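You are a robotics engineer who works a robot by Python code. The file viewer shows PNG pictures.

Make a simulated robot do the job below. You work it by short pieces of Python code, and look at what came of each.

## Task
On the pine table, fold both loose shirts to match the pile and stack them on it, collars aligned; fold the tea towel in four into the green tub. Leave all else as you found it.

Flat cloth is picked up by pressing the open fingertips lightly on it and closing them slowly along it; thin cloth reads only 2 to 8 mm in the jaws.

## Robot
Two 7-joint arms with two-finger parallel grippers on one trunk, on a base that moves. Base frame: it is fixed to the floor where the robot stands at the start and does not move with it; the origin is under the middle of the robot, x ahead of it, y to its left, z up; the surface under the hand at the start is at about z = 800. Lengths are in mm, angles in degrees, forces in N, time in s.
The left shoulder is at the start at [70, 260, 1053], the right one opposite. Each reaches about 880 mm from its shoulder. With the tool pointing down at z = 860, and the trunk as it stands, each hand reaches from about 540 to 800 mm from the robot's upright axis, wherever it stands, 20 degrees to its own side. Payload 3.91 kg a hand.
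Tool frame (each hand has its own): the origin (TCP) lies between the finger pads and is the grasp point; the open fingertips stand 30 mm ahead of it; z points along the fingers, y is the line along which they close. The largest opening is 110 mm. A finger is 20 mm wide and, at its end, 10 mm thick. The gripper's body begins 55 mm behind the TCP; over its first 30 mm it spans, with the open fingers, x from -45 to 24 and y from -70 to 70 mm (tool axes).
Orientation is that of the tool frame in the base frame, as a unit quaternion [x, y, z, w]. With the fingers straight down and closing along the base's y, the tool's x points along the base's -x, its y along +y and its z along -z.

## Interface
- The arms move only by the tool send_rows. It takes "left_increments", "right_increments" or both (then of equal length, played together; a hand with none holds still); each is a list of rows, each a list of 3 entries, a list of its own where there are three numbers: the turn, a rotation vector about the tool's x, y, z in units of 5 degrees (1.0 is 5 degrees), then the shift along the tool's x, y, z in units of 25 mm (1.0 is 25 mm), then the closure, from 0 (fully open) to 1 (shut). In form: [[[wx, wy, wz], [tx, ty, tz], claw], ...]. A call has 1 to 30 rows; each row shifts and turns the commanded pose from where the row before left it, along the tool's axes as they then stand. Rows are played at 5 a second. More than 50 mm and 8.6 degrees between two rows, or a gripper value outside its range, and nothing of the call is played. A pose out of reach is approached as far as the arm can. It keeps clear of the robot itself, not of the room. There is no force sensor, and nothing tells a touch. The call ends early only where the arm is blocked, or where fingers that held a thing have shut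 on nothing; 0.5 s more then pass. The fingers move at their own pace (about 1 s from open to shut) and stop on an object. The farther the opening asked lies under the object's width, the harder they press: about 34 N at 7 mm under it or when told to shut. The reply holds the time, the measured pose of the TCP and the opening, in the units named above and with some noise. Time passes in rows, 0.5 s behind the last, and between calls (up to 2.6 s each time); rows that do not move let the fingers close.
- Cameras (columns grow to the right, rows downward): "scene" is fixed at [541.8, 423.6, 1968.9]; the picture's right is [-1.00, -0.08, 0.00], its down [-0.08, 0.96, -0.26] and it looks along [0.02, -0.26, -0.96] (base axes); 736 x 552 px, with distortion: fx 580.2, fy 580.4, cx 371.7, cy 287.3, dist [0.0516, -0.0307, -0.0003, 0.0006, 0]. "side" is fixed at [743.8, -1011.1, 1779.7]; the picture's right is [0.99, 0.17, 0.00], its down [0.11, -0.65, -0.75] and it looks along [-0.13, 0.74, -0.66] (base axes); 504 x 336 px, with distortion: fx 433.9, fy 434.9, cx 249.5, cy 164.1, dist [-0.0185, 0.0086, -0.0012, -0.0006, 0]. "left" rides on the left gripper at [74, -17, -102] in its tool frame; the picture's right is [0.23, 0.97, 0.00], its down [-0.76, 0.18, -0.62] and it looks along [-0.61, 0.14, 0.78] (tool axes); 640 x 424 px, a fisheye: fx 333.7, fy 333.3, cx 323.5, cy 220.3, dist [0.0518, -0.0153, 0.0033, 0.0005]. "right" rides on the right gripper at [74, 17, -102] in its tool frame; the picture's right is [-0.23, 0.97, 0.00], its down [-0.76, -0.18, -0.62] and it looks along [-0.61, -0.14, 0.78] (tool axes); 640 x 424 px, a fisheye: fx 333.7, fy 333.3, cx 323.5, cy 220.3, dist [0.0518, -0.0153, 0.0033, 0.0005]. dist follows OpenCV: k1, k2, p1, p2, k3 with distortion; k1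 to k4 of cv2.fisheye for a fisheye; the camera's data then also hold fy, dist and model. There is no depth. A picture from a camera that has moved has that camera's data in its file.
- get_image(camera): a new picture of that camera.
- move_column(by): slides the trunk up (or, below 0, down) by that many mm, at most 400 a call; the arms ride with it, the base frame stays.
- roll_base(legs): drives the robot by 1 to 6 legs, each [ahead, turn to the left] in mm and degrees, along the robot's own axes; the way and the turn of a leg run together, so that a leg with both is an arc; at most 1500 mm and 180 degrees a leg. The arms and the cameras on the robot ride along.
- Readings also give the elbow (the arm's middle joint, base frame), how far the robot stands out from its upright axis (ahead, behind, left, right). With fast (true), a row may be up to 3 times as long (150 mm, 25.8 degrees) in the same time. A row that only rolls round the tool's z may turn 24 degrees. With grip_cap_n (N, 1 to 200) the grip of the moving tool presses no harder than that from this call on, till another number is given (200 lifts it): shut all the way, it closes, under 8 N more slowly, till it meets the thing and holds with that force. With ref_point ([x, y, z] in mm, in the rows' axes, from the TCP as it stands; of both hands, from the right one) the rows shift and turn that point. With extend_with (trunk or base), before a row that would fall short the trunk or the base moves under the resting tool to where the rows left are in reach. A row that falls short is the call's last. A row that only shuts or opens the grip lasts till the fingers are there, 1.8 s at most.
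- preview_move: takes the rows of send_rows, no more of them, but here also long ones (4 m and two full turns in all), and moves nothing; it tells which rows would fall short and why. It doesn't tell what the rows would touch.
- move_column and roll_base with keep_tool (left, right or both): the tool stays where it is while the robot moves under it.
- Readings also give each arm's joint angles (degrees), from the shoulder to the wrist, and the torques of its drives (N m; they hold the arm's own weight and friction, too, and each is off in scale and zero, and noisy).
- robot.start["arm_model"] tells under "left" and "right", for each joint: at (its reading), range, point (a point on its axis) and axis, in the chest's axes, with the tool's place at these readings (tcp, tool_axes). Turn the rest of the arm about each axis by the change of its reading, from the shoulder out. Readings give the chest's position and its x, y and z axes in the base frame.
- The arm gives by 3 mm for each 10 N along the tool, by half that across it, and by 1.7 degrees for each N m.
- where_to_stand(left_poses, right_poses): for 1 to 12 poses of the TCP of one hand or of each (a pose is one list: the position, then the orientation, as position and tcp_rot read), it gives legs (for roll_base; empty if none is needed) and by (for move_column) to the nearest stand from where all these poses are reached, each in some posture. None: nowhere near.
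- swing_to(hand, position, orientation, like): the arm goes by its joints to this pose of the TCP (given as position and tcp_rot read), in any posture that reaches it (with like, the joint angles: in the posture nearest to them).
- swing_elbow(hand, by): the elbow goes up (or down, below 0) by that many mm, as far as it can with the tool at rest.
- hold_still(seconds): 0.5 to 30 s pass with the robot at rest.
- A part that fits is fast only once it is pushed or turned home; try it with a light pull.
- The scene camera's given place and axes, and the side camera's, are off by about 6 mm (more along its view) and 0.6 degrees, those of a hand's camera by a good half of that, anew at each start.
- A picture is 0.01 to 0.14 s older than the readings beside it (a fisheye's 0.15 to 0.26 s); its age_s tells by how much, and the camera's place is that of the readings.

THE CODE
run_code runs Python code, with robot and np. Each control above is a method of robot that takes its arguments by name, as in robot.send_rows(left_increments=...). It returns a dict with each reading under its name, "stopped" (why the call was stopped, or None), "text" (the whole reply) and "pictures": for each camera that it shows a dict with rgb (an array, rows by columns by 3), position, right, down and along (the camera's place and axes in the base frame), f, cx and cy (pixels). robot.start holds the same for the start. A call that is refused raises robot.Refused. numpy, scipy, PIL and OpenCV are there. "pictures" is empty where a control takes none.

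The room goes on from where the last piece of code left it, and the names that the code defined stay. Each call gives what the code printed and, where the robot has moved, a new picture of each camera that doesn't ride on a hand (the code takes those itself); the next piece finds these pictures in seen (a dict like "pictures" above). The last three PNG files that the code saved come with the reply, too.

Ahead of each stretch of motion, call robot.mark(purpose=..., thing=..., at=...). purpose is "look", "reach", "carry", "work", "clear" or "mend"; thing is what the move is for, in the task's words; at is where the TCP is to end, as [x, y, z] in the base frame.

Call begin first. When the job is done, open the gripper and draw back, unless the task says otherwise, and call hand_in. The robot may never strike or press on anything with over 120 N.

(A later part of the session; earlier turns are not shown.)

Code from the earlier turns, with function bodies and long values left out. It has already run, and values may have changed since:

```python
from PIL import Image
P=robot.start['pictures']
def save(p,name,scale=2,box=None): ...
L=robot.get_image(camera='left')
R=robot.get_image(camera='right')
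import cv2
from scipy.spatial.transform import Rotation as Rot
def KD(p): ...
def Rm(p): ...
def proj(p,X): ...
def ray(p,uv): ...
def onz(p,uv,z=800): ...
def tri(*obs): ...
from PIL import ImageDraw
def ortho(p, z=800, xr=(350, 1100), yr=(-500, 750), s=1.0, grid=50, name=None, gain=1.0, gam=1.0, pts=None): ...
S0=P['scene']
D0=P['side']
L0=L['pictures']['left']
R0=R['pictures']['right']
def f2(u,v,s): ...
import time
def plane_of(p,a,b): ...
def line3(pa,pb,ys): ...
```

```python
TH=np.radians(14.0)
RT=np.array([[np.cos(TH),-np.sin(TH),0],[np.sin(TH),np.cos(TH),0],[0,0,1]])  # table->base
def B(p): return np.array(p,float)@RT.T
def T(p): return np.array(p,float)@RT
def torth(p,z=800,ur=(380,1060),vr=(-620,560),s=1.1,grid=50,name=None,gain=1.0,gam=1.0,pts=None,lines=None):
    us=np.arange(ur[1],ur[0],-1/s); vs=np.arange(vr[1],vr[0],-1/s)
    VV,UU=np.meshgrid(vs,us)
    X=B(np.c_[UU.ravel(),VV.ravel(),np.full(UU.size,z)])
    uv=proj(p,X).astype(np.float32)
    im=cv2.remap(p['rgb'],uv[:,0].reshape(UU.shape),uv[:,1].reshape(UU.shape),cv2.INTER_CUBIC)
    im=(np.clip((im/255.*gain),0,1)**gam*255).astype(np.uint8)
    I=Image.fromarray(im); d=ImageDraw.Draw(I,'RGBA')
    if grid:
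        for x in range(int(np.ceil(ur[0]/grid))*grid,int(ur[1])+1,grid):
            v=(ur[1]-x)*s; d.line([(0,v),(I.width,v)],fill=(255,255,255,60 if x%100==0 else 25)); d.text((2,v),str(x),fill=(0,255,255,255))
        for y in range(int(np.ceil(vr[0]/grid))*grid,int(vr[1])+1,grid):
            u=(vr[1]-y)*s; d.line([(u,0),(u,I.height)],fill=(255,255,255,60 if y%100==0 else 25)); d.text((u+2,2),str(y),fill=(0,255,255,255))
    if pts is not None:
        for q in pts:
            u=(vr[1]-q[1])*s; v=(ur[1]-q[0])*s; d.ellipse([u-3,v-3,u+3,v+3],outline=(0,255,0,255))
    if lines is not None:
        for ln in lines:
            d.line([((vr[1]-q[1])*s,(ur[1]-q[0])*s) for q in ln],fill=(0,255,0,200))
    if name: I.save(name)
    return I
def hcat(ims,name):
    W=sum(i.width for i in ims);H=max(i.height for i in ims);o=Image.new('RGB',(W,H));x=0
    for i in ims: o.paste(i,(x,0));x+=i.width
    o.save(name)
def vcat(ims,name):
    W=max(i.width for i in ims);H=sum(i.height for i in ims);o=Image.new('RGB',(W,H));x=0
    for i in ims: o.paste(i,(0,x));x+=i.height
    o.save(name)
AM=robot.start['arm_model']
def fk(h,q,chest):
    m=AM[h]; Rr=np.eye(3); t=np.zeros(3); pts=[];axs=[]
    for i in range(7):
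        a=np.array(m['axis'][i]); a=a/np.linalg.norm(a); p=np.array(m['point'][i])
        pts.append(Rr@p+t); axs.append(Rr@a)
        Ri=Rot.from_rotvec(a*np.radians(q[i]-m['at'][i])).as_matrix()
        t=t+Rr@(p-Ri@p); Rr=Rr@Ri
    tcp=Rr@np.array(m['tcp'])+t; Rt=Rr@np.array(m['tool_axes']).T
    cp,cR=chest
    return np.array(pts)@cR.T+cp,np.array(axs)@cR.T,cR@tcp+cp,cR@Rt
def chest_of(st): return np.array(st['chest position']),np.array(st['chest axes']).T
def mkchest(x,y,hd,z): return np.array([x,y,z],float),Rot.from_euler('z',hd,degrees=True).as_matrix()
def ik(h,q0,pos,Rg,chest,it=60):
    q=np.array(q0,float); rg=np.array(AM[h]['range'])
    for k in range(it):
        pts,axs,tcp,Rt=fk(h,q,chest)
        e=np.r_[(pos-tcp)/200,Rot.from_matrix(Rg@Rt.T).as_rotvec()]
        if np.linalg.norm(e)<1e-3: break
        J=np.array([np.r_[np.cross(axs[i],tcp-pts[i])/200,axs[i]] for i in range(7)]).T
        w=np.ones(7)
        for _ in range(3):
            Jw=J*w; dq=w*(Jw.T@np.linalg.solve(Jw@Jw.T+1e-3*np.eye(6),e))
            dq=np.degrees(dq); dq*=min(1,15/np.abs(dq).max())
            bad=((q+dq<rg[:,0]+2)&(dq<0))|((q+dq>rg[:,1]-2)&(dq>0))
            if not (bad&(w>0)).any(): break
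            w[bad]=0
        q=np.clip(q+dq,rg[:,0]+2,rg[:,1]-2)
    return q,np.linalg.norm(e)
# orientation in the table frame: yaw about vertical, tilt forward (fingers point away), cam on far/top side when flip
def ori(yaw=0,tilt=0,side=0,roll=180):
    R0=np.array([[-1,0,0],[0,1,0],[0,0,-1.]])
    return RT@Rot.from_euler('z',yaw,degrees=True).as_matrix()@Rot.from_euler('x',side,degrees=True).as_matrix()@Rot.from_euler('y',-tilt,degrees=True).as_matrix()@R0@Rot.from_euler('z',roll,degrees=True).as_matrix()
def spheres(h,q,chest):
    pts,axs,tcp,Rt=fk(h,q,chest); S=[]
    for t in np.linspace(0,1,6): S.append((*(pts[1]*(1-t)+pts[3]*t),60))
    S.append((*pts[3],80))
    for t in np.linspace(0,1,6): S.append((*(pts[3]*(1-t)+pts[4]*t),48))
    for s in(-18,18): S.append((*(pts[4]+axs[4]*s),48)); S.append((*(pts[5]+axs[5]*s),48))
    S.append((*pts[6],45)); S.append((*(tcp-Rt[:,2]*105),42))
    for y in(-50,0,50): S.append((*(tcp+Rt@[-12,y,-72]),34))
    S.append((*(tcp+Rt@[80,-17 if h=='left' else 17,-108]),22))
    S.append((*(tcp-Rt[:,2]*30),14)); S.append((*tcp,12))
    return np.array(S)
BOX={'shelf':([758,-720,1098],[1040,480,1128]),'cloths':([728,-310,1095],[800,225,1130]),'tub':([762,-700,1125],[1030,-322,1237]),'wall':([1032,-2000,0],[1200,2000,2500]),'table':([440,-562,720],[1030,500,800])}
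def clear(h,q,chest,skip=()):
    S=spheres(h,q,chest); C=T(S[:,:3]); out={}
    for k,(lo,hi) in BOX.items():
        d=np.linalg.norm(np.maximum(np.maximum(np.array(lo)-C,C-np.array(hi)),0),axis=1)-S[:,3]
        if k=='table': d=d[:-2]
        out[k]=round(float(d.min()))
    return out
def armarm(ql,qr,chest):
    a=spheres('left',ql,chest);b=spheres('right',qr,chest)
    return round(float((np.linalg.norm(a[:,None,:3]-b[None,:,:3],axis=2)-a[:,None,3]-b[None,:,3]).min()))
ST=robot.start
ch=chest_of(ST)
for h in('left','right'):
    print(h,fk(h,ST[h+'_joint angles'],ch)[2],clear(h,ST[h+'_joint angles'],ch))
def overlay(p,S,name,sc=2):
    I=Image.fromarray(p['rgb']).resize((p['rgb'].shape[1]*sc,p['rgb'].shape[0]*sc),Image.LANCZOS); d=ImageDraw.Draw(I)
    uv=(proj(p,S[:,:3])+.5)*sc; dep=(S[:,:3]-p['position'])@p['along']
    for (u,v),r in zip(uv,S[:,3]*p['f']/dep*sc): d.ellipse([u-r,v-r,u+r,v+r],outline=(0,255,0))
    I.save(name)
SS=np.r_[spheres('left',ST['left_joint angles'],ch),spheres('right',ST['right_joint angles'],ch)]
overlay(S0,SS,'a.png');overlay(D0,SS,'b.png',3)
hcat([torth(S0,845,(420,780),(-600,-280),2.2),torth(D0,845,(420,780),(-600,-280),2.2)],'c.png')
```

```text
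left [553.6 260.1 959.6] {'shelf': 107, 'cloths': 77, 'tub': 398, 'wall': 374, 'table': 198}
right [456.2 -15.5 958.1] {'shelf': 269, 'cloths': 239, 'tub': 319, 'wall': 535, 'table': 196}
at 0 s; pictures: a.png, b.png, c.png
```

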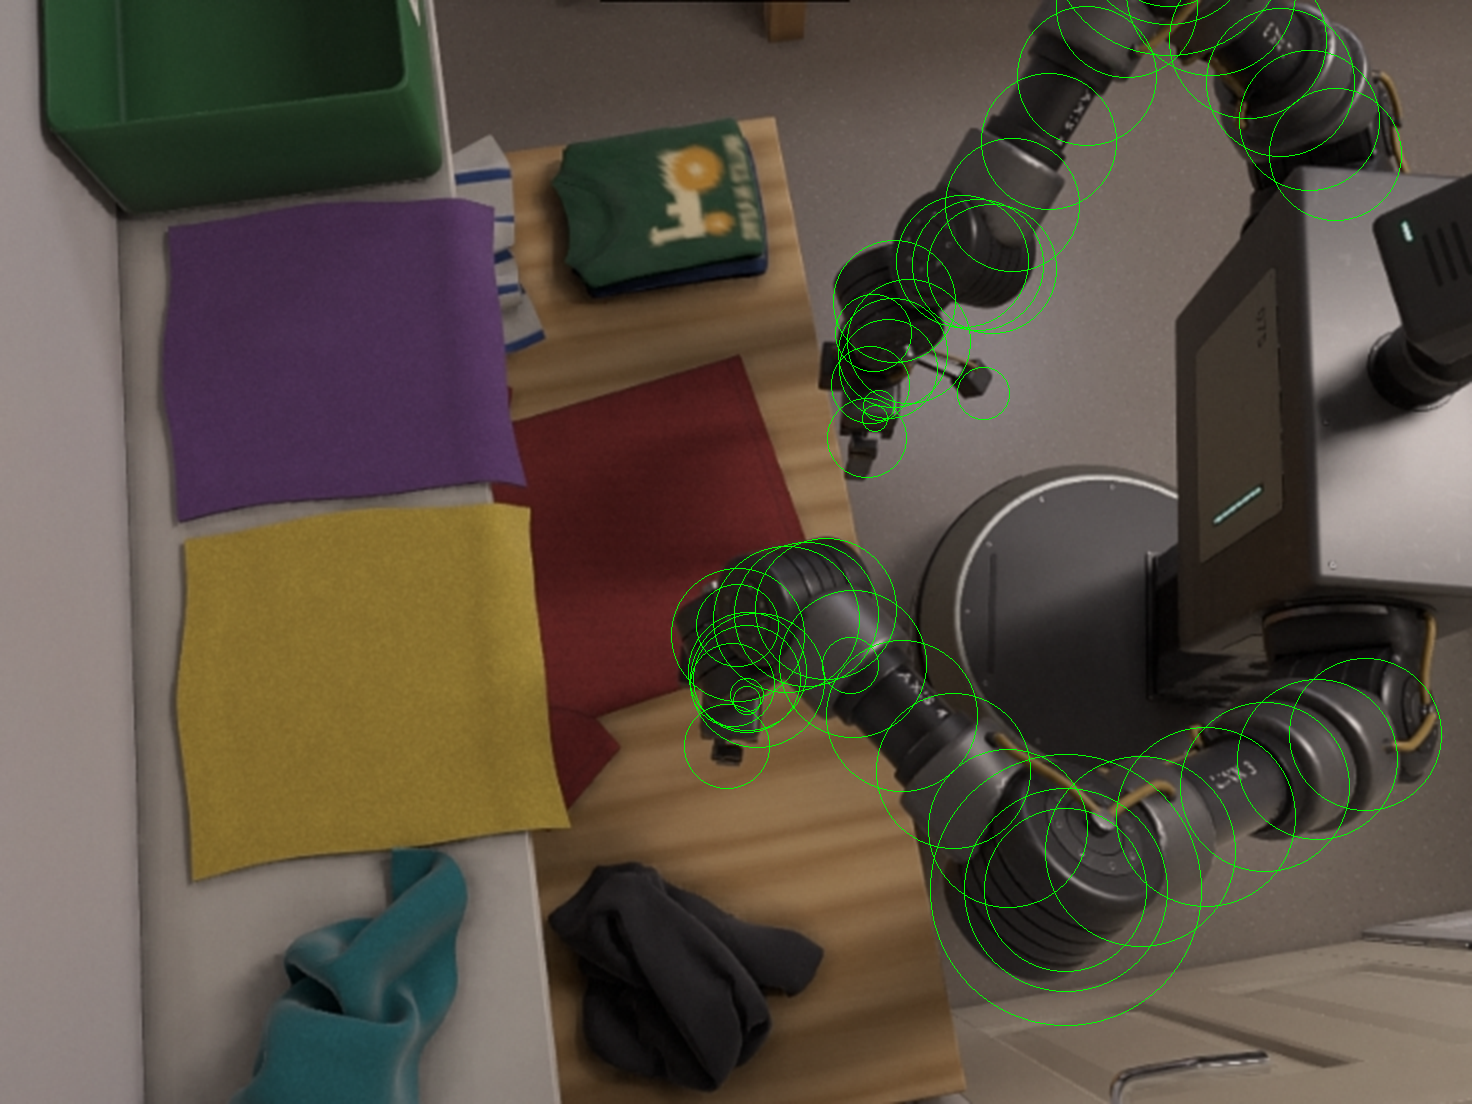

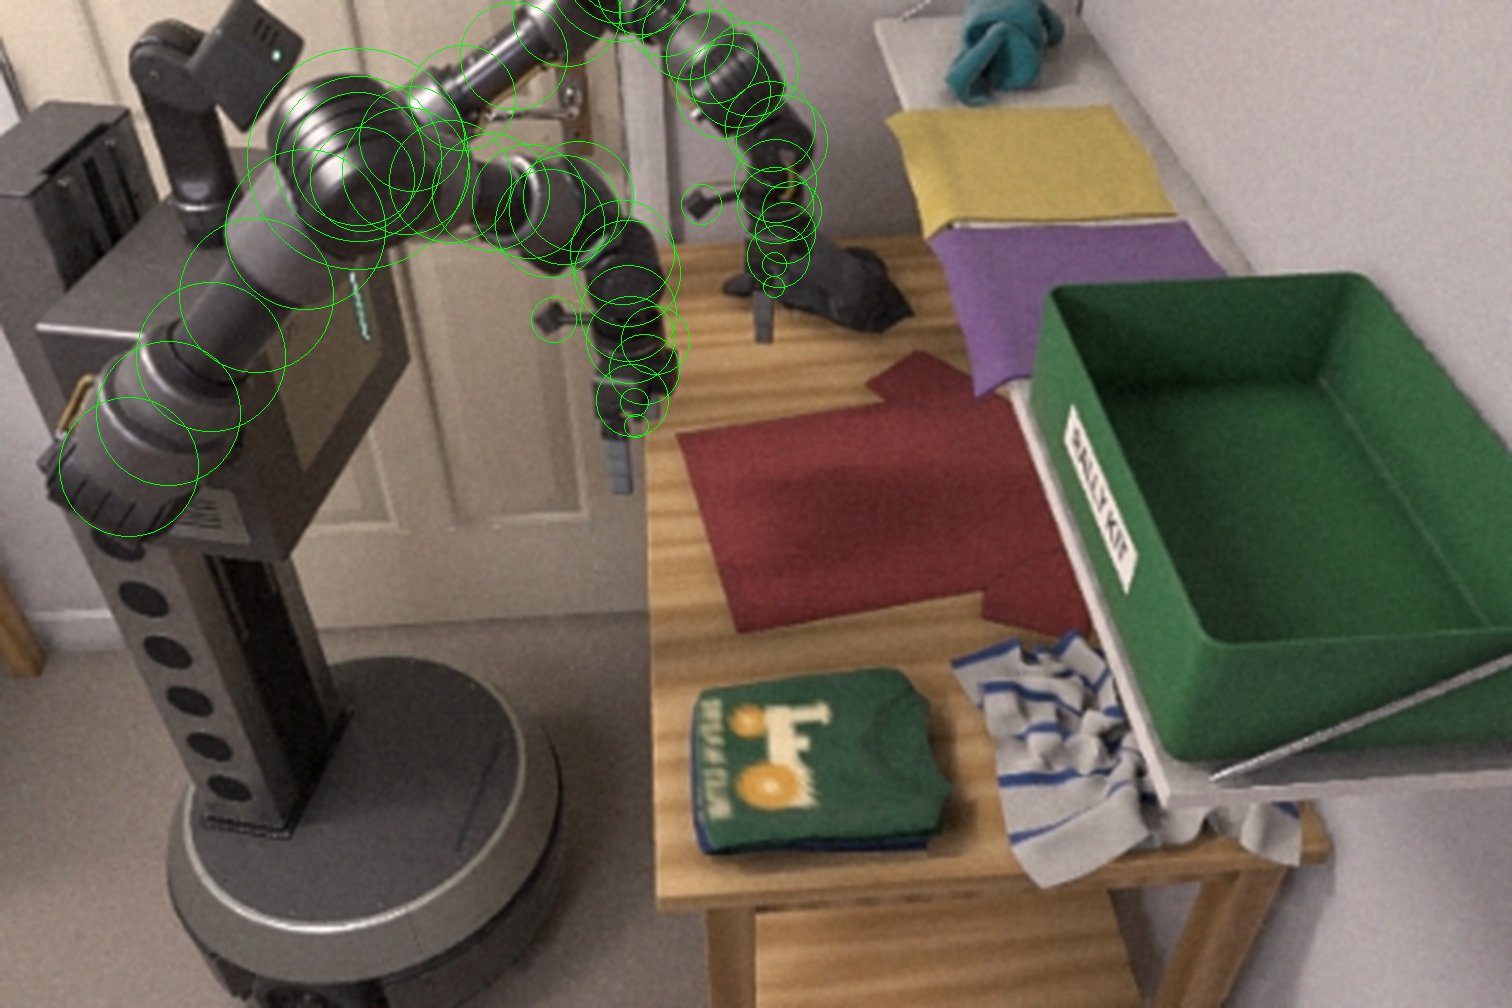

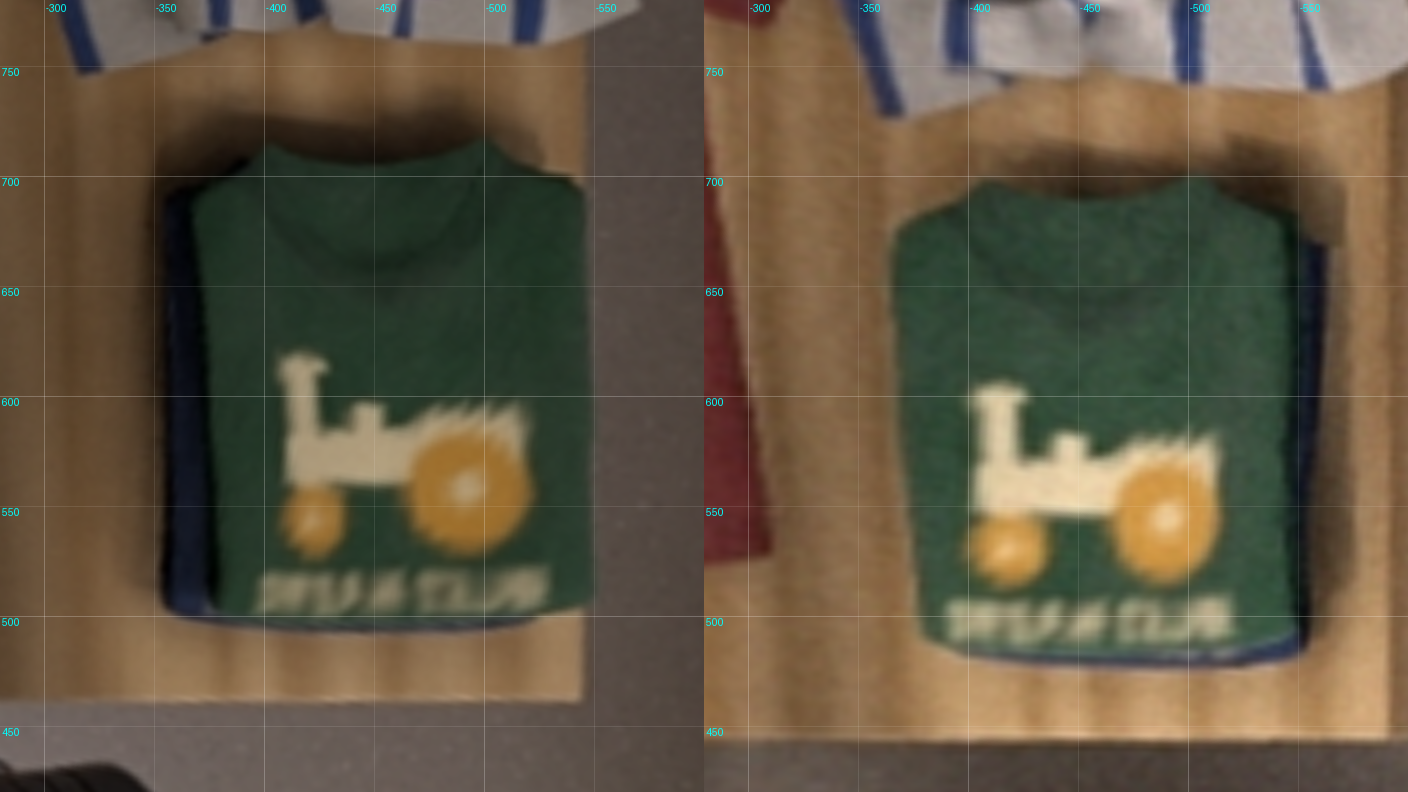

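```python
from scipy.optimize import least_squares
def pose(st,h): return np.array(st[h+'_position'],float),Rot.from_quat(st[h+'_tcp_rot']).as_matrix()
def adj(p,x):
    Rc=Rm(p); U,_,V=np.linalg.svd(Rc); Rc=U@V
    R2=Rot.from_rotvec(np.radians(x[3:6])).as_matrix()@Rc
    o=dict(p); o['position']=np.array(p['position'])+x[:3]@Rc; o['right'],o['down'],o['along']=R2; return o
CAL={k:np.zeros(6) for k in('scene','side','left','right')}
OBS=[] # (cam,pic,uv,key)
PTS={} # key -> (init, mode)  mode: 'fix','tab','free'
def addpt(key,mode,obs,X=None):
    if X is None: X=onz(obs[0][1],obs[0][2],800)[0] if mode=='tab' else tri(*[(o[1],o[2]) for o in obs])[0]
    PTS[key]=(np.array(X,float),mode)
    for c,p,uv in obs: OBS.append((c,p,np.array(uv),key))
addpt('tc','tab',[('scene',S0,f2(776,117,2)),('side',D0,f2(658,897,3)),('right',R0,f2(103,510,2))])
addpt('hr','tab',[('scene',S0,f2(739,354,2)),('side',D0,f2(738,632,3)),('right',R0,f2(483,461,2))])
addpt('hl','tab',[('side',D0,f2(677,435,3)),('right',R0,f2(1097,96,2))])
addpt('sl','tab',[('scene',S0,f2(620,746,2)),('side',D0,f2(865,385,3)),('right',R0,f2(1224,437,2)),('left',L0,f2(692,420,2))])
addpt('sl2','tab',[('side',D0,f2(917,350,3)),('left',L0,f2(808,530,2))])
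addpt('ap','tab',[('scene',S0,f2(599,716,2)),('side',D0,f2(885,403,3)),('left',L0,f2(621,452,2))])
addpt('y1','free',[('scene',S0,f2(570,827,2)),('side',D0,f2(886,119,3))])
addpt('y2','free',[('scene',S0,f2(192,881,2)),('side',D0,f2(1113,106,3))])
addpt('p2','free',[('scene',S0,f2(180,521,2)),('side',D0,f2(1187,223,3))])
addpt('w1','free',[('scene',S0,f2(699,168,2)),('side',D0,f2(770,787,3))])
pl,Rl=pose(ST,'left');pr,Rr_=pose(ST,'right')
addpt('fl1','fix',[('side',D0,f2(764,341,3))],pl+Rl@[0,-63,30])
addpt('fr1','fix',[('side',D0,f2(622,492,3))],pr+Rr_@[0,-63,30])
addpt('fr2','fix',[('scene',S0,f2(858,477,2))],pr+Rr_@[0,63,30])
for h,p,(q,Rq) in(('left',L0,(pl,Rl)),('right',R0,(pr,Rr_))):
    print(h,(proj(p,[q+Rq@[x,y,30] for y in(-55,55) for x in(10,-10)])+.5)*2-.5)
save(L0,'a.png',4,(140,100,520,260)); save(R0,'b.png',4,(140,100,520,260))
```

```text
left [[411.9 260.3]
 [408.5 337.8]
 [882.2 358.5]
 [849.9 423.5]]
right [[413.4 358.1]
 [445.7 423.5]
 [886.5 260.8]
 [889.5 338.6]]
at 0 s; pictures: a.png, b.png
```

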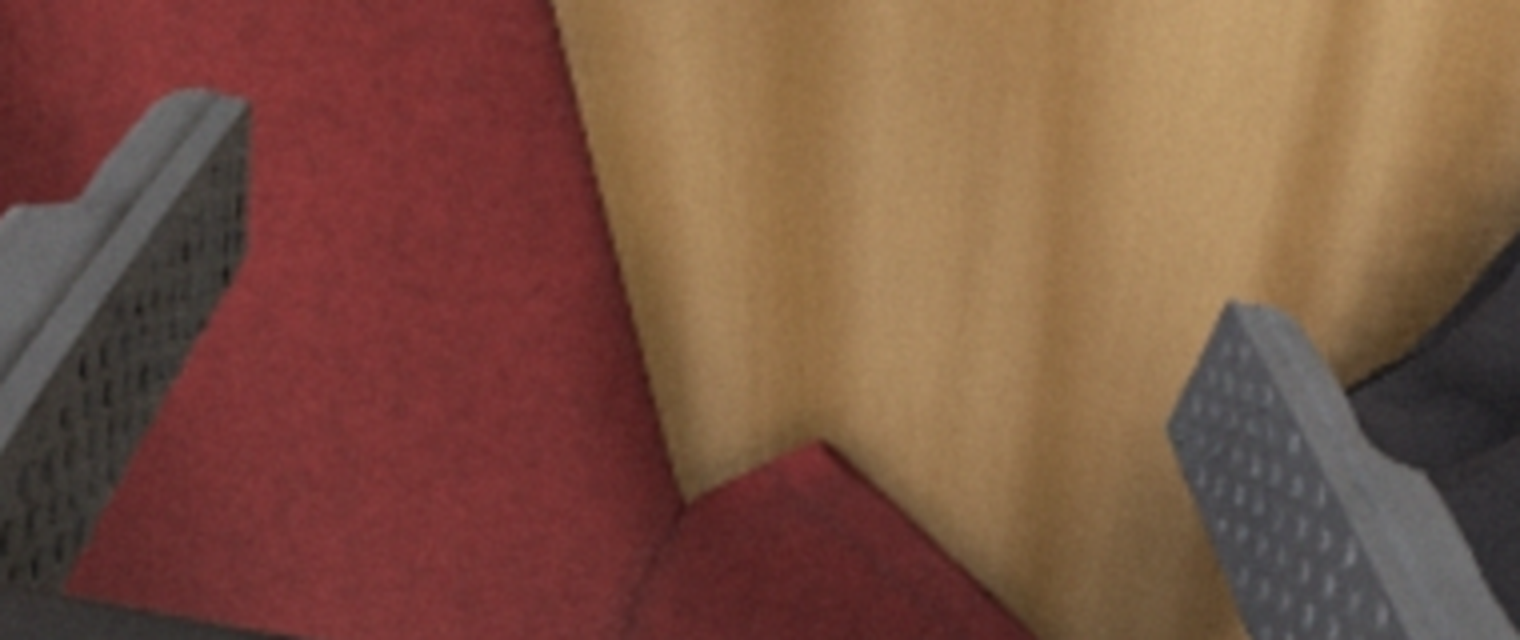

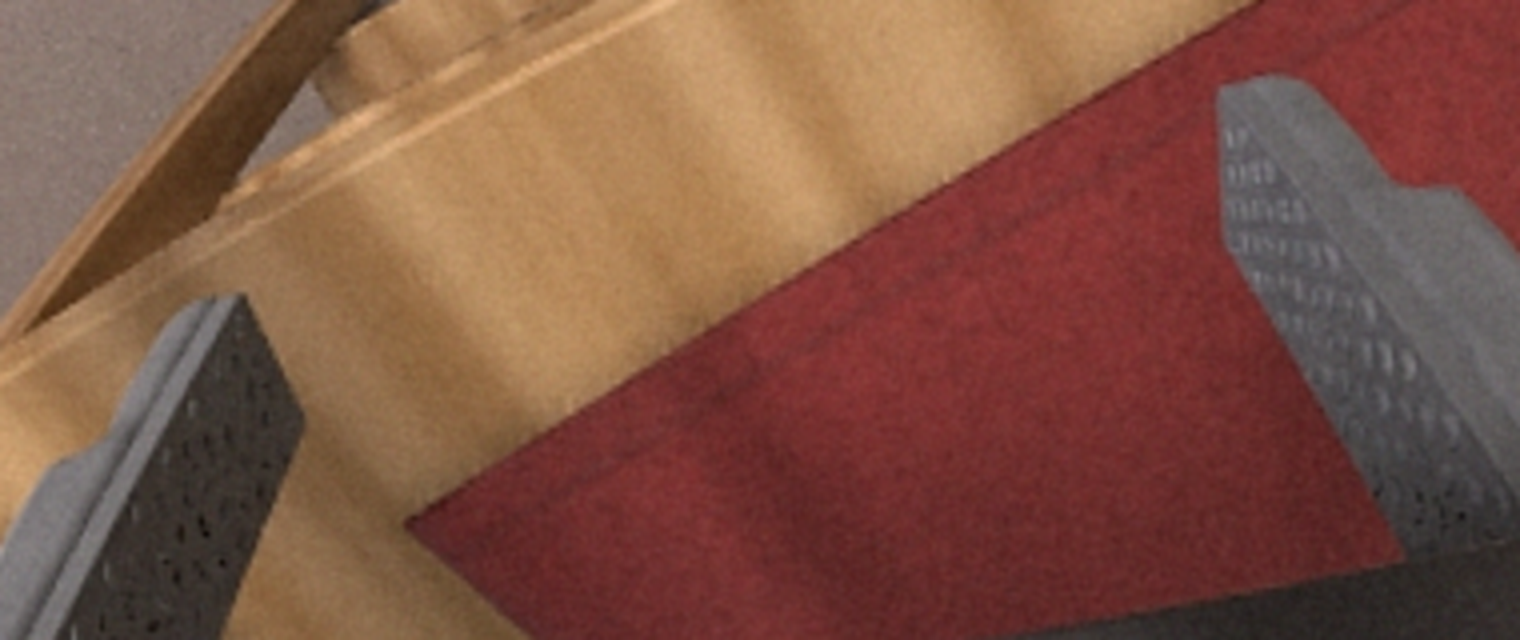

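```python
def f4(u,v): return (140+(u+.5)/4-.5,100+(v+.5)/4-.5)
for h,p,(q,Rq),uvs in(('left',L0,(pl,Rl),[(248,100),(245,258),(1230,301),(1168,428)]),('right',R0,(pr,Rr_),[(241,294),(304,413),(1219,90),(1226,245)])):
    for i,(loc,uv) in enumerate(zip([[x,y,30] for y in(-55,55) for x in(10,-10)],uvs)):
        addpt(h+str(i),'fix',[(h,p,f4(*uv))],q+Rq@loc)
ZT=801.
def bundle(verbose=True):
    global ZT
    cams=list(CAL); keys=[k for k in PTS if PTS[k][1]!='fix']
    x0=np.r_[np.concatenate([CAL[c] for c in cams]),ZT,np.concatenate([PTS[k][0] for k in keys])]
    def res(x,split=False):
        r=[];C={c:x[6*i:6*i+6] for i,c in enumerate(cams)};zt=x[24]
        X={k:x[25+3*i:28+3*i] for i,k in enumerate(keys)}
        for c,p,uv,k in OBS:
            r+=list((proj(adj(p,C[c]),X.get(k,PTS[k][0]))[0]-uv)/(1.5 if PTS[k][1]=='fix' else 1.0))
        n=len(r)
        for c in cams:
            s=np.array([4,4,7,.45,.45,.45])*(1 if c in('scene','side') else .55); r+=list(C[c]/s)
        r.append((zt-801)/4)
        for k in keys:
            if PTS[k][1]=='tab': r.append((X[k][2]-zt)/1.0)
        return (np.array(r),n) if split else np.array(r)
    o=least_squares(res,x0,loss='soft_l1')
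    for i,c in enumerate(cams): CAL[c]=o.x[6*i:6*i+6]
    ZT=o.x[24]
    for i,k in enumerate(keys): PTS[k]=(o.x[25+3*i:28+3*i],PTS[k][1])
    r,n=res(o.x,True)
    if verbose:
        for c in cams: print(c,np.round(CAL[c],2).tolist())
        print('ZT',ZT,'rms',np.sqrt(np.mean(r[:n]**2)))
        print([(ob[0],ob[3],np.round(e,1).tolist()) for ob,e in zip(OBS,r[:n].reshape(-1,2)) if np.abs(e).max()>1.2])
        for k in keys: print(k,T(PTS[k][0]))
bundle()
def cal(c,p): return adj(p,CAL[c])
```

```text
scene [0.89, 2.25, -3.34, 0.65, -0.44, -0.02]
side [0.13, -0.99, 3.04, -0.07, -0.05, -0.19]
left [-0.74, 1.02, 6.55, 0.01, 0.04, -0.12]
right [1.88, 1.89, 5.49, 0.28, 0.18, 0.13]
ZT 799.148159991456 rms 0.45841059182497484
[('side', 'tc', [-0.0, -1.2]), ('left', 'left3', [-0.9, 1.4]), ('right', 'right1', [0.7, 1.8])]
tc [ 444.3 -554.6  798.4]
hr [ 533.3 -267.7  799.3]
hl [481.4  60.6 799.1]
sl [720.3 137.2 799.3]
sl2 [798.5 205.2 799.2]
ap [739.2 102.3 799.2]
y1 [ 739.5  226.7 1111.3]
y2 [1002.3  220.2 1120.7]
p2 [1000.1  -46.1 1121.1]
w1 [ 545.5 -479.2  833.3]
at 0 s; pictures: none, as the robot has not moved
```

```python
rng=np.random.default_rng(0)
def tip2tcp(tip,Rg):
    # tip: table-frame point of the lowest fingertip corner centre -> base TCP
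    zc=30*Rg[:,2]; xs=10*Rg[:,0]*(-np.sign(Rg[2,0]) if abs(Rg[2,0])>0.05 else 0)
    return B(tip)-zc-xs
def family(h,pos,Rg,chest,q0,n=40):
    q,e=ik(h,q0,pos,Rg,chest,100)
    if e>5e-3: return []
    out=[q]
    for sg in(1,-1):
        qq=q.copy(); prev=None
        for k in range(n):
            pts,axs,tcp,Rt=fk(h,qq,chest)
            J=np.array([np.r_[np.cross(axs[i],tcp-pts[i])/200,axs[i]] for i in range(7)]).T
            nv=np.linalg.svd(J)[2][-1]
            if prev is None: nv=nv*sg*np.sign(nv[2])
            elif nv@prev<0: nv=-nv
            prev=nv; q2,e=ik(h,qq+nv*10,pos,Rg,chest,10)
            if e>5e-3 or np.linalg.norm(q2-qq)<4: break
            qq=q2
            out.append(qq) if sg>0 else out.insert(0,qq)
    return out
QL=np.array(ST['left_joint angles']);QR=np.array(ST['right_joint angles'])
ql0=QL.copy();ql0[6]-=180;qr0=QR.copy();qr0[6]+=180
for cz in(1053,950,850):
  chest=mkchest(0,0,14,cz)
  for h,tip,q0 in(('left',(790,195,800),ql0),('right',(900,-200,800),qr0),('right',(490,50,800),qr0),('left',(545,-255,800),ql0)):
    for tilt in((45,) if tip[0]>700 else (0,20)):
        Rg=ori(9,tilt); F=family(h,tip2tcp(tip,Rg),Rg,chest,q0)
        print(cz,h,tip,tilt,len(F))
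        for q in F[::max(1,len(F)//4)]:
            c=clear(h,q,chest);print('    ',np.round(q),'elb',np.round(T(fk(h,q,chest)[0][3])),min(c['shelf'],c['cloths']),c['table'])
```

```text
1053 left (790, 195, 800) 45 28
     [ 108.    6. -143.   71.  -37.  -12.  -10.] elb [ 436.  281. 1149.] 79 37
     [ 90.  18. -95.  66. -57. -35. -42.] elb [ 439.  348. 1049.] 68 37
     [ 68.  16. -47.  65. -59. -63. -77.] elb [421. 342. 934.] 92 37
     [  53.    8.  -24.   73.  -26.  -79. -125.] elb [389. 299. 851.] 96 -8
1053 right (900, -200, 800) 45 0
1053 right (490, 50, 800) 0 10
     [ 128.  -20. -142.   92.  -23.   33.   17.] elb [ 361. -112. 1246.] 194 68
     [ 123.  -16. -132.   90.  -38.   31.   10.] elb [ 383. -136. 1228.] 196 68
     [ 117.  -12. -123.   88.  -52.   27.    3.] elb [ 403. -155. 1203.] 198 68
     [ 110.  -10. -113.   86.  -65.   22.   -3.] elb [ 419. -170. 1171.] 200 68
     [ 104.   -8. -102.   83.  -78.   15.   -8.] elb [ 431. -178. 1134.] 193 68
1053 right (490, 50, 800) 20 9
     [ 130.  -20. -135.  105.  -33.    5.   22.] elb [ 350. -111. 1261.] 218 61
     [ 123.  -14. -126.  104.  -47.    3.   17.] elb [ 382. -143. 1235.] 218 61
     [ 115.  -10. -116.  103.  -60.   -1.   13.] elb [ 408. -167. 1199.] 218 61
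     [ 107.   -7. -105.  101.  -73.   -6.    9.] elb [ 427. -184. 1156.] 218 61
     [101.  -6. -97. 100. -82. -10.   7.] elb [ 437. -191. 1122.] 211 61
1053 left (545, -255, 800) 0 0
1053 left (545, -255, 800) 20 0
950 left (790, 195, 800) 45 33
     [ 120.    5. -145.   73.  -39.   -2.   -8.] elb [ 411.  277. 1117.] 92 37
     [100.  17. -93.  65. -67. -28. -38.] elb [ 435.  342. 1012.] 71 37
     [ 77.  12. -37.  61. -79. -67. -69.] elb [440. 319. 892.] 87 12
     [  62.    3.  -12.   72.  -43.  -90. -120.] elb [419. 273. 801.] 95 -59
     [  59.    1.  -22.   76.   17.  -91. -170.] elb [409. 256. 780.] 108 -49
950 right (900, -200, 800) 45 0
950 right (490, 50, 800) 0 11
     [ 142.  -20. -145.   91.  -11.   46.   22.] elb [ 306. -113. 1209.] 193 68
     [ 138.  -17. -137.   91.  -24.   45.   16.] elb [ 324. -132. 1201.] 194 68
     [ 134.  -13. -129.   89.  -40.   43.    8.] elb [ 345. -150. 1187.] 196 68
     [ 128.  -11. -119.   87.  -54.   39.    1.] elb [ 367. -164. 1165.] 198 68
     [ 122.   -9. -110.   84.  -68.   34.   -5.] elb [ 388. -173. 1138.] 200 68
     [ 116.   -8. -100.   81.  -81.   27.  -10.] elb [ 406. -178. 1107.] 200 68
950 right (490, 50, 800) 20 10
     [ 148.  -21. -140.  105.  -19.   20.   25.] elb [ 272. -108. 1233.] 218 61
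     [ 142.  -15. -130.  105.  -33.   18.   20.] elb [ 306. -140. 1222.] 218 61
     [ 135.  -10. -121.  103.  -47.   16.   15.] elb [ 340. -165. 1200.] 218 61
     [ 128.   -7. -110.  102.  -61.   12.   11.] elb [ 371. -184. 1168.] 218 61
     [ 120.   -5. -100.  100.  -75.    7.    7.] elb [ 398. -195. 1130.] 218 61
950 left (545, -255, 800) 0 0
950 left (545, -255, 800) 20 0
850 left (790, 195, 800) 45 13
     [ 128.    4. -145.   69.  -41.    9.  -11.] elb [ 383.  269. 1065.] 104 37
     [ 122.    9. -127.   65.  -55.    1.  -22.] elb [ 398.  297. 1037.] 97 37
     [ 115.   13. -107.   61.  -67.  -11.  -34.] elb [ 414.  316. 1000.] 87 37
     [107.  14. -86.  57. -76. -25. -44.] elb [427. 323. 962.] 78 37
     [100.  13. -68.  53. -82. -39. -51.] elb [436. 320. 930.] 73 37
850 right (900, -200, 800) 45 0
850 right (490, 50, 800) 0 11
     [ 150.  -18. -144.   85.  -10.   60.   22.] elb [ 269. -129. 1145.] 193 68
     [ 147.  -15. -136.   84.  -26.   59.   13.] elb [ 285. -142. 1140.] 195 68
     [ 143.  -13. -128.   82.  -41.   57.    4.] elb [ 302. -151. 1130.] 198 68
     [ 139.  -12. -120.   80.  -56.   54.   -4.] elb [ 321. -158. 1115.] 200 68
     [ 134.  -11. -112.   76.  -71.   49.  -12.] elb [ 341. -161. 1097.] 200 68
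     [ 130.  -11. -104.   72.  -82.   44.  -18.] elb [ 357. -162. 1078.] 199 68
850 right (490, 50, 800) 20 12
     [ 161.  -20. -145.  100.   -7.   35.   27.] elb [ 207. -112. 1172.] 218 61
     [ 155.  -14. -133.   99.  -27.   34.   19.] elb [ 245. -149. 1168.] 218 61
     [ 145.   -8. -118.   97.  -49.   30.   10.] elb [ 293. -180. 1147.] 218 61
     [ 135.   -5. -103.   95.  -69.   23.    3.] elb [ 341. -198. 1109.] 218 61
850 left (545, -255, 800) 0 0
850 left (545, -255, 800) 20 0
at 0 s; pictures: none, as the robot has not moved
```

```python
H=np.array([507.3,-103.5]); AX=9.0
def SH(al,lat,z=800,H_=None,ax=None):
    H_=H if H_ is None else H_; a=np.radians(AX if ax is None else ax)
    return np.array([H_[0]+al*np.cos(a)-lat*np.sin(a),H_[1]+al*np.sin(a)+lat*np.cos(a),z])
def tchest(u,v,hd,cz):
    b=B([u,v,0]); return mkchest(b[0],b[1],14+hd,cz)
def margin(h,q):
    rg=np.array(AM[h]['range']); return np.minimum(q-rg[:,0],rg[:,1]-q)
QL1=np.array([120,15,-120,90,-55,5,-20.]);QR1=np.array([120,15,-120,90,-55,5,20.])
def best(h,tip,Rg,chest):
    F=family(h,tip2tcp(tip,Rg),Rg,chest,QL1 if h=='left' else QR1,14)
    if not F: return None
    return max(F,key=lambda q:min(margin(h,q).min(),30)+0.02*fk(h,q,chest)[0][3][2])
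t0=time.time()
for d in(380,430,480):
  for cz in(1053,950):
    b=SH(-d,0); chest=tchest(b[0],b[1],9,cz); s=''
    for (yn,tn,yf,tf) in((0,10,0,45),(25,20,-20,45)):
        s=''
        for ln,lf in((155,240),(17,-68)):
            qn=best('right',SH(20,ln),ori(9+yn,tn),chest); qf=best('left',SH(320,lf),ori(9+yf,tf),chest)
            s+=' | near %s far %s'%(None if qn is None else round(margin('right',qn).min()),None if qf is None else (round(margin('left',qf).min()),clear('left',qf,chest)['cloths']))
            if qn is not None and qf is not None: s+=' aa %d'%armarm(qf,qn,chest)
        print(d,cz,(yn,tn,yf,tf),np.round(b[:2]),s)
print(time.time()-t0)
```

```text
380 1053 (0, 10, 0, 45) [ 132. -163.]  | near None far (32, 66) | near 17 far (13, 22) aa 26
380 1053 (25, 20, -20, 45) [ 132. -163.]  | near None far (33, 87) | near 18 far (24, 31) aa 44
380 950 (0, 10, 0, 45) [ 132. -163.]  | near None far (28, 75) | near 19 far (11, 32) aa 7
380 950 (25, 20, -20, 45) [ 132. -163.]  | near 4 far (36, 90) aa 105 | near 18 far (22, 35) aa 29
430 1053 (0, 10, 0, 45) [  83. -171.]  | near None far (32, 76) | near 18 far (12, 56) aa 3
430 1053 (25, 20, -20, 45) [  83. -171.]  | near 4 far (33, 94) aa 108 | near 21 far (20, 44) aa 35
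430 950 (0, 10, 0, 45) [  83. -171.]  | near None far (30, 83) | near 20 far (9, 38) aa -15
430 950 (25, 20, -20, 45) [  83. -171.]  | near 5 far (35, 97) aa 99 | near 23 far (19, 42) aa 25
480 1053 (0, 10, 0, 45) [  33. -179.]  | near None far (32, 87) | near 18 far (6, 76) aa -35
480 1053 (25, 20, -20, 45) [  33. -179.]  | near 5 far (32, 96) aa 96 | near 22 far (13, 70) aa 12
480 950 (0, 10, 0, 45) [  33. -179.]  | near None far (34, 92) | near 19 far (5, 75) aa -36
480 950 (25, 20, -20, 45) [  33. -179.]  | near 6 far (34, 96) aa 89 | near 25 far (12, 65) aa 6
0.9830672740936279
at 0 s; pictures: none, as the robot has not moved
```

```python
res_=[]
for d in(380,420,460):
 for cz in(1100,1053,980):
  for hd in(0,6,12,18):
    b=SH(-d,0); chest=tchest(b[0],b[1],9+hd,cz)
    for (yn,tn,yf,tf) in((0,25,-15,45),(15,30,-20,45),(10,10,-25,45),(15,40,-25,45)):
        m=[];ok=True
        for ln,lf in((150,225),(22,-50)):
            qn=best('right',SH(20,ln),ori(9+yn,tn),chest); qf=best('left',SH(320,lf),ori(9+yf,tf),chest)
            if qn is None or qf is None: ok=False;break
            m+=[round(margin('right',qn).min()),round(margin('left',qf).min()),clear('left',qf,chest)['cloths'],armarm(qf,qn,chest)]
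        if ok: res_.append((min(m[0]*3,m[1]*3,m[4]*3,m[5]*3,m[2],m[6],m[7]+10),d,cz,hd,(yn,tn,yf,tf),m))
for r in sorted(res_,reverse=True)[:20]: print(r)
```

```text
(31, 380, 1053, 12, (10, 10, -25, 45), [11, 35, 92, 101, 16, 11, 46, 21])
(29, 380, 1100, 12, (10, 10, -25, 45), [11, 34, 92, 102, 17, 11, 52, 19])
(29, 380, 980, 12, (10, 10, -25, 45), [13, 31, 94, 99, 16, 10, 45, 19])
(24, 420, 980, 6, (10, 10, -25, 45), [8, 36, 93, 100, 24, 15, 48, 17])
(21, 460, 1053, 6, (15, 30, -20, 45), [7, 34, 94, 111, 19, 8, 73, 41])
(21, 460, 1053, 6, (10, 10, -25, 45), [7, 34, 93, 95, 23, 9, 63, 11])
(21, 460, 980, 6, (15, 30, -20, 45), [9, 35, 95, 106, 20, 7, 69, 35])
(21, 420, 1100, 6, (10, 10, -25, 45), [7, 33, 93, 102, 21, 16, 54, 19])
(21, 420, 1053, 6, (10, 10, -25, 45), [7, 34, 93, 101, 22, 16, 48, 21])
(21, 420, 980, 6, (15, 30, -20, 45), [7, 36, 93, 115, 13, 14, 47, 50])
(21, 380, 980, 6, (10, 10, -25, 45), [7, 30, 89, 98, 22, 19, 39, 25])
(20, 460, 1100, 6, (10, 10, -25, 45), [8, 32, 92, 96, 22, 8, 73, 10])
(18, 460, 1100, 6, (15, 30, -20, 45), [6, 32, 94, 112, 19, 7, 76, 38])
(18, 460, 980, 6, (15, 40, -25, 45), [6, 35, 93, 135, 13, 8, 59, 53])
(18, 380, 1053, 6, (10, 10, -25, 45), [6, 34, 88, 101, 20, 20, 40, 23])
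(18, 380, 980, 12, (0, 25, -15, 45), [6, 31, 90, 101, 9, 7, 43, 41])
(15, 460, 980, 6, (0, 25, -15, 45), [5, 36, 96, 93, 19, 6, 76, 8])
(15, 420, 1053, 12, (10, 10, -25, 45), [13, 35, 93, 102, 22, 5, 57, 19])
(15, 420, 980, 12, (10, 10, -25, 45), [14, 30, 94, 95, 22, 5, 55, 14])
(15, 380, 1100, 6, (10, 10, -25, 45), [5, 33, 88, 101, 19, 20, 46, 21])
at 0 s; pictures: none, as the robot has not moved
```

```python
from scipy.interpolate import PchipInterpolator, CubicSpline
from scipy.spatial.transform import Slerp
HS=('left','right')
CMD={h:[*pose(ST,h),0.0] for h in HS}
def W(w): return float(np.clip(1-w/110.,0,1))
def sync(hs=HS):
    for h in hs: CMD[h][0],CMD[h][1]=pose(ST,h)
def tipof(p,Rg):
    xs=10*Rg[:,0]*(-np.sign(Rg[2,0]) if abs(Rg[2,0])>0.05 else 0)
    return T(p+30*Rg[:,2]+xs)
def report():
    ch=chest_of(ST)
    for h in HS:
        p,Rg=pose(ST,h)
        print(h,'tip',tipof(p,Rg),'err',T(p-CMD[h][0]),'w',ST[h+'_gripper_width'],'q',np.round(ST[h+'_joint angles']),clear(h,ST[h+'_joint angles'],ch))
    x,y,hd=ST['robot x, y, heading']
    print('base',T([x,y,0])[:2],round(hd-14,1),'chest z',ST['chest position'][2],'aa',armarm(ST['left_joint angles'],ST['right_joint angles'],ch),'t',ST['clock'],'stopped',ST['stopped'])
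def torows(h,seq,start=None):
    p,Rg=(CMD[h][:2] if start is None else start); rows=[]
    for q,Rq,c in seq:
        rows.append([list(map(float,np.degrees(Rot.from_matrix(Rg.T@Rq).as_rotvec())/5)),list(map(float,Rg.T@(q-p)/25)),float(c)]); p,Rg=q,Rq
    return rows
def simulate(left=None,right=None,chest=None,q=None,verbose=True):
    ch=chest or chest_of(ST); q=dict(q or {h:np.array(ST[h+'_joint angles']) for h in HS}); seqs={'left':left,'right':right}
    n=max(len(s) for s in seqs.values() if s); worst={}
    for i in range(n):
        for h in HS:
            s=seqs[h]
            if not s: continue
            q[h],e=ik(h,q[h],s[min(i,len(s)-1)][0],s[min(i,len(s)-1)][1],ch)
            c=clear(h,q[h],ch); c['marg']=round(margin(h,q[h]).min()); c['ok']=-round(e*200)
            for k,v in c.items(): worst[h[0]+'.'+k]=min(worst.get(h[0]+'.'+k,(1e9,0)),(v,i))
        worst['aa']=min(worst.get('aa',(1e9,0)),(armarm(q['left'],q['right'],ch),i))
    if verbose: print('n',n,{k:v for k,v in worst.items() if v[0]<70 and not(k.endswith('ok') and v[0]==0)},{h:np.round(q[h]) for h in HS})
    return q
def pad(left,right):
    if left and right:
        n=max(len(left),len(right)); left=left+[left[-1]]*(n-len(left)); right=right+[right[-1]]*(n-len(right))
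    return left,right
def preview(left=None,right=None):
    left,right=pad(left,right); kw={}
    n=max(len(s) for s in(left,right) if s); idx=list(range(n)) if n<=30 else sorted(set(np.linspace(0,n-1,30).round().astype(int)))
    if left: kw['left_increments']=torows('left',[left[i] for i in idx])
    if right: kw['right_increments']=torows('right',[right[i] for i in idx])
    t=robot.preview_move(**kw)['text']; print('preview:',t); return t
def play(left=None,right=None,rep=True,**kw0):
    global ST
    left,right=pad(left,right); n=max(len(s) for s in(left,right) if s)
    k=int(np.ceil(n/30)); cuts=np.linspace(0,n,k+1).round().astype(int)
    for a,b in zip(cuts[:-1],cuts[1:]):
        kw=dict(kw0)
        if left: kw['left_increments']=torows('left',left[a:b])
        if right: kw['right_increments']=torows('right',right[a:b])
        ST=robot.send_rows(**kw)
        for h,s in(('left',left),('right',right)):
            if s: CMD[h]=[s[b-1][0].copy(),s[b-1][1].copy(),s[b-1][2]]
        bad=ST['stopped'] is not None or any(np.linalg.norm(pose(ST,h)[0]-CMD[h][0])>12 for h in HS)
        if bad:
            print('!!!',ST['text']); report(); sync(); return False
    if rep: report()
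    return True
def path(h,wps,n=None,step=35,ang=7.5,start=None,ease=True):
    """wps: list of (tip(table frame) , (yaw,tilt,side[,roll]), closure); smooth path from the present command"""
    p0,R0_,c0=start or CMD[h]
    Ps=[p0];Rs=[R0_];Cs=[c0]
    for tip,o,c in wps:
        Rg=o if isinstance(o,np.ndarray) else ori(*o); Ps.append(tip2tcp(tip,Rg));Rs.append(Rg);Cs.append(Cs[-1] if c is None else c)
    Ps=np.array(Ps);RR=Rot.from_matrix(Rs)
    seg=np.maximum(np.linalg.norm(np.diff(Ps,axis=0),axis=1)/step,np.degrees((RR[:-1].inv()*RR[1:]).magnitude())/ang)
    seg=np.maximum(seg,0.3); s=np.r_[0,np.cumsum(seg)]
    f=PchipInterpolator(s,Ps); sl=Slerp(s,RR)
    nn=n or int(np.ceil(s[-1]*(1.2 if ease else 1)))
    while True:
        t=np.linspace(0,1,nn+1)[1:]
        if ease: t=0.6*t+0.4*(3*t**2-2*t**3)
        t=np.clip(t*s[-1],0,s[-1])
        seq=[(f(x),sl(x).as_matrix(),float(np.interp(x,s,Cs))) for x in t]
        rows=torows(h,seq,(p0,R0_))
        if max(np.linalg.norm(r[0]) for r in rows)*5<8.4 and max(np.linalg.norm(r[1]) for r in rows)*25<49: return seq
        nn+=1
def both(wl,wr,**k):
    a=path('left',wl,**k);b=path('right',wr,**k);n=max(len(a),len(b)); k['n']=n
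    return pad(path('left',wl,**k),path('right',wr,**k))
def base_move(legs,**k):
    global ST
    ST=robot.roll_base(legs=legs,**k); sync(); report()
def pics(*cs):
    return [cal(c,robot.get_image(camera=c)['pictures'][c]) for c in cs]
def mark(purpose,thing,tip,o=None):
    at=tip2tcp(tip,ori(*o)) if o is not None else B(tip)+[0,0,25]
    robot.mark(purpose=purpose,thing=thing,at=[float(round(x)) for x in at])
# ready poses (robot frame = base frame now, yaw -14 in table terms)
pl_=T([480,230,940]);pr_=T([425,-25,935])
wl=[((T(CMD['left'][0])-[0,0,30]+pl_)/2,(-20,15,0,90),W(80)),(pl_,(-30,35,0,180),W(60))]
wr=[((T(CMD['right'][0])-[0,0,30]+pr_)/2,(-10,5,0,90),W(80)),(pr_,(-5,12,0,180),W(60))]
a,b=both(wl,wr,ang=8.3,ease=False); simulate(a,b); t=preview(a,b)
if t=='every row is in reach':
    mark('reach','red shirt',pl_,(-30,35)); play(a,b)
```

```text
n 24 {'l.marg': (4, 23), 'r.marg': (17, 0)} {'left': array([ 143.,   39., -127.,  140.,  -53.,   -9.,  -11.]), 'right': array([ 137.,    4., -111.,  118.,  -55.,   22.,   16.])}
preview: every row is in reach
left tip [521.4 107.6 939.6] err [-0.1  0.6 -0.4] w 59.0 q [ 139.   41. -122.  140.  -58.  -10.  -10.] {'shelf': 212, 'cloths': 182, 'tub': 485, 'wall': 486, 'table': 188}
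right tip [ 406.2 -126.8  935.1] err [0.  0.1 0.1] w 60.1 q [ 137.    4. -111.  118.  -55.   22.   16.] {'shelf': 272, 'cloths': 242, 'tub': 324, 'wall': 546, 'table': 207}
base [-3.2 -0.2] -13.9 chest z 1052.8 aa 110 t 5.8 stopped None
at 6 s; pictures: scene, side
```

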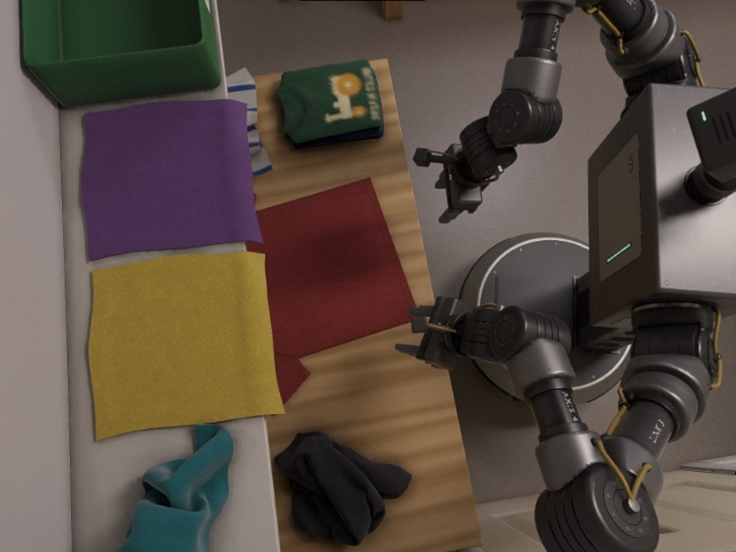

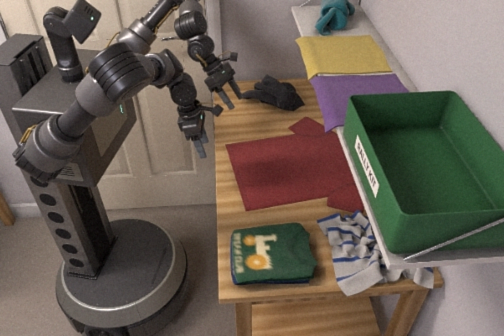

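```python
L1,R1,S1,D1=pics('left','right','scene','side')
def legs_to(u,v,hd,back=False):
    x,y,h0=ST['robot x, y, heading']; g=B([u,v,0]); d=np.hypot(g[0]-x,g[1]-y); a=np.degrees(np.arctan2(g[1]-y,g[0]-x))
    if back: a+=180; d=-d
    wrap=lambda t:(t+180)%360-180
    return [[0.,float(wrap(a-h0))],[float(d),0.],[0.,float(wrap(hd+14-a))]]
lg=legs_to(100,-168,17); print(lg, ST['stands out'])
mark('reach','red shirt',(640,60,940),(10,35))
base_move(lg)
L2,R2=pics('left','right')
hcat([Image.fromarray(L2['rgb']),Image.fromarray(R2['rgb'])],'a.png')
hcat([Image.fromarray(L1['rgb']),Image.fromarray(R1['rgb'])],'b.png')
torth(L2,name='c.png')
```

```text
[[0.0, -44.5126489871368], [196.9324750304562, 0.0], [0.0, 75.41264898713678]] [500.0, 280.0, 570.0, 330.0]
left tip [489.6 198.6 940.3] err [0. 0. 0.] w 59.0 q [ 139.   41. -121.  140.  -58.   -9.  -10.] {'shelf': 253, 'cloths': 223, 'tub': 549, 'wall': 527, 'table': 188}
right tip [512.5 -62.  934.9] err [0. 0. 0.] w 60.1 q [ 137.    4. -111.  118.  -55.   22.   16.] {'shelf': 163, 'cloths': 133, 'tub': 196, 'wall': 437, 'table': 200}
base [ 102.8 -162. ] 17.5 chest z 1052.8 aa 111 t 13.0 stopped None
at 13 s; pictures: scene, side, a.png, b.png, c.png
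```

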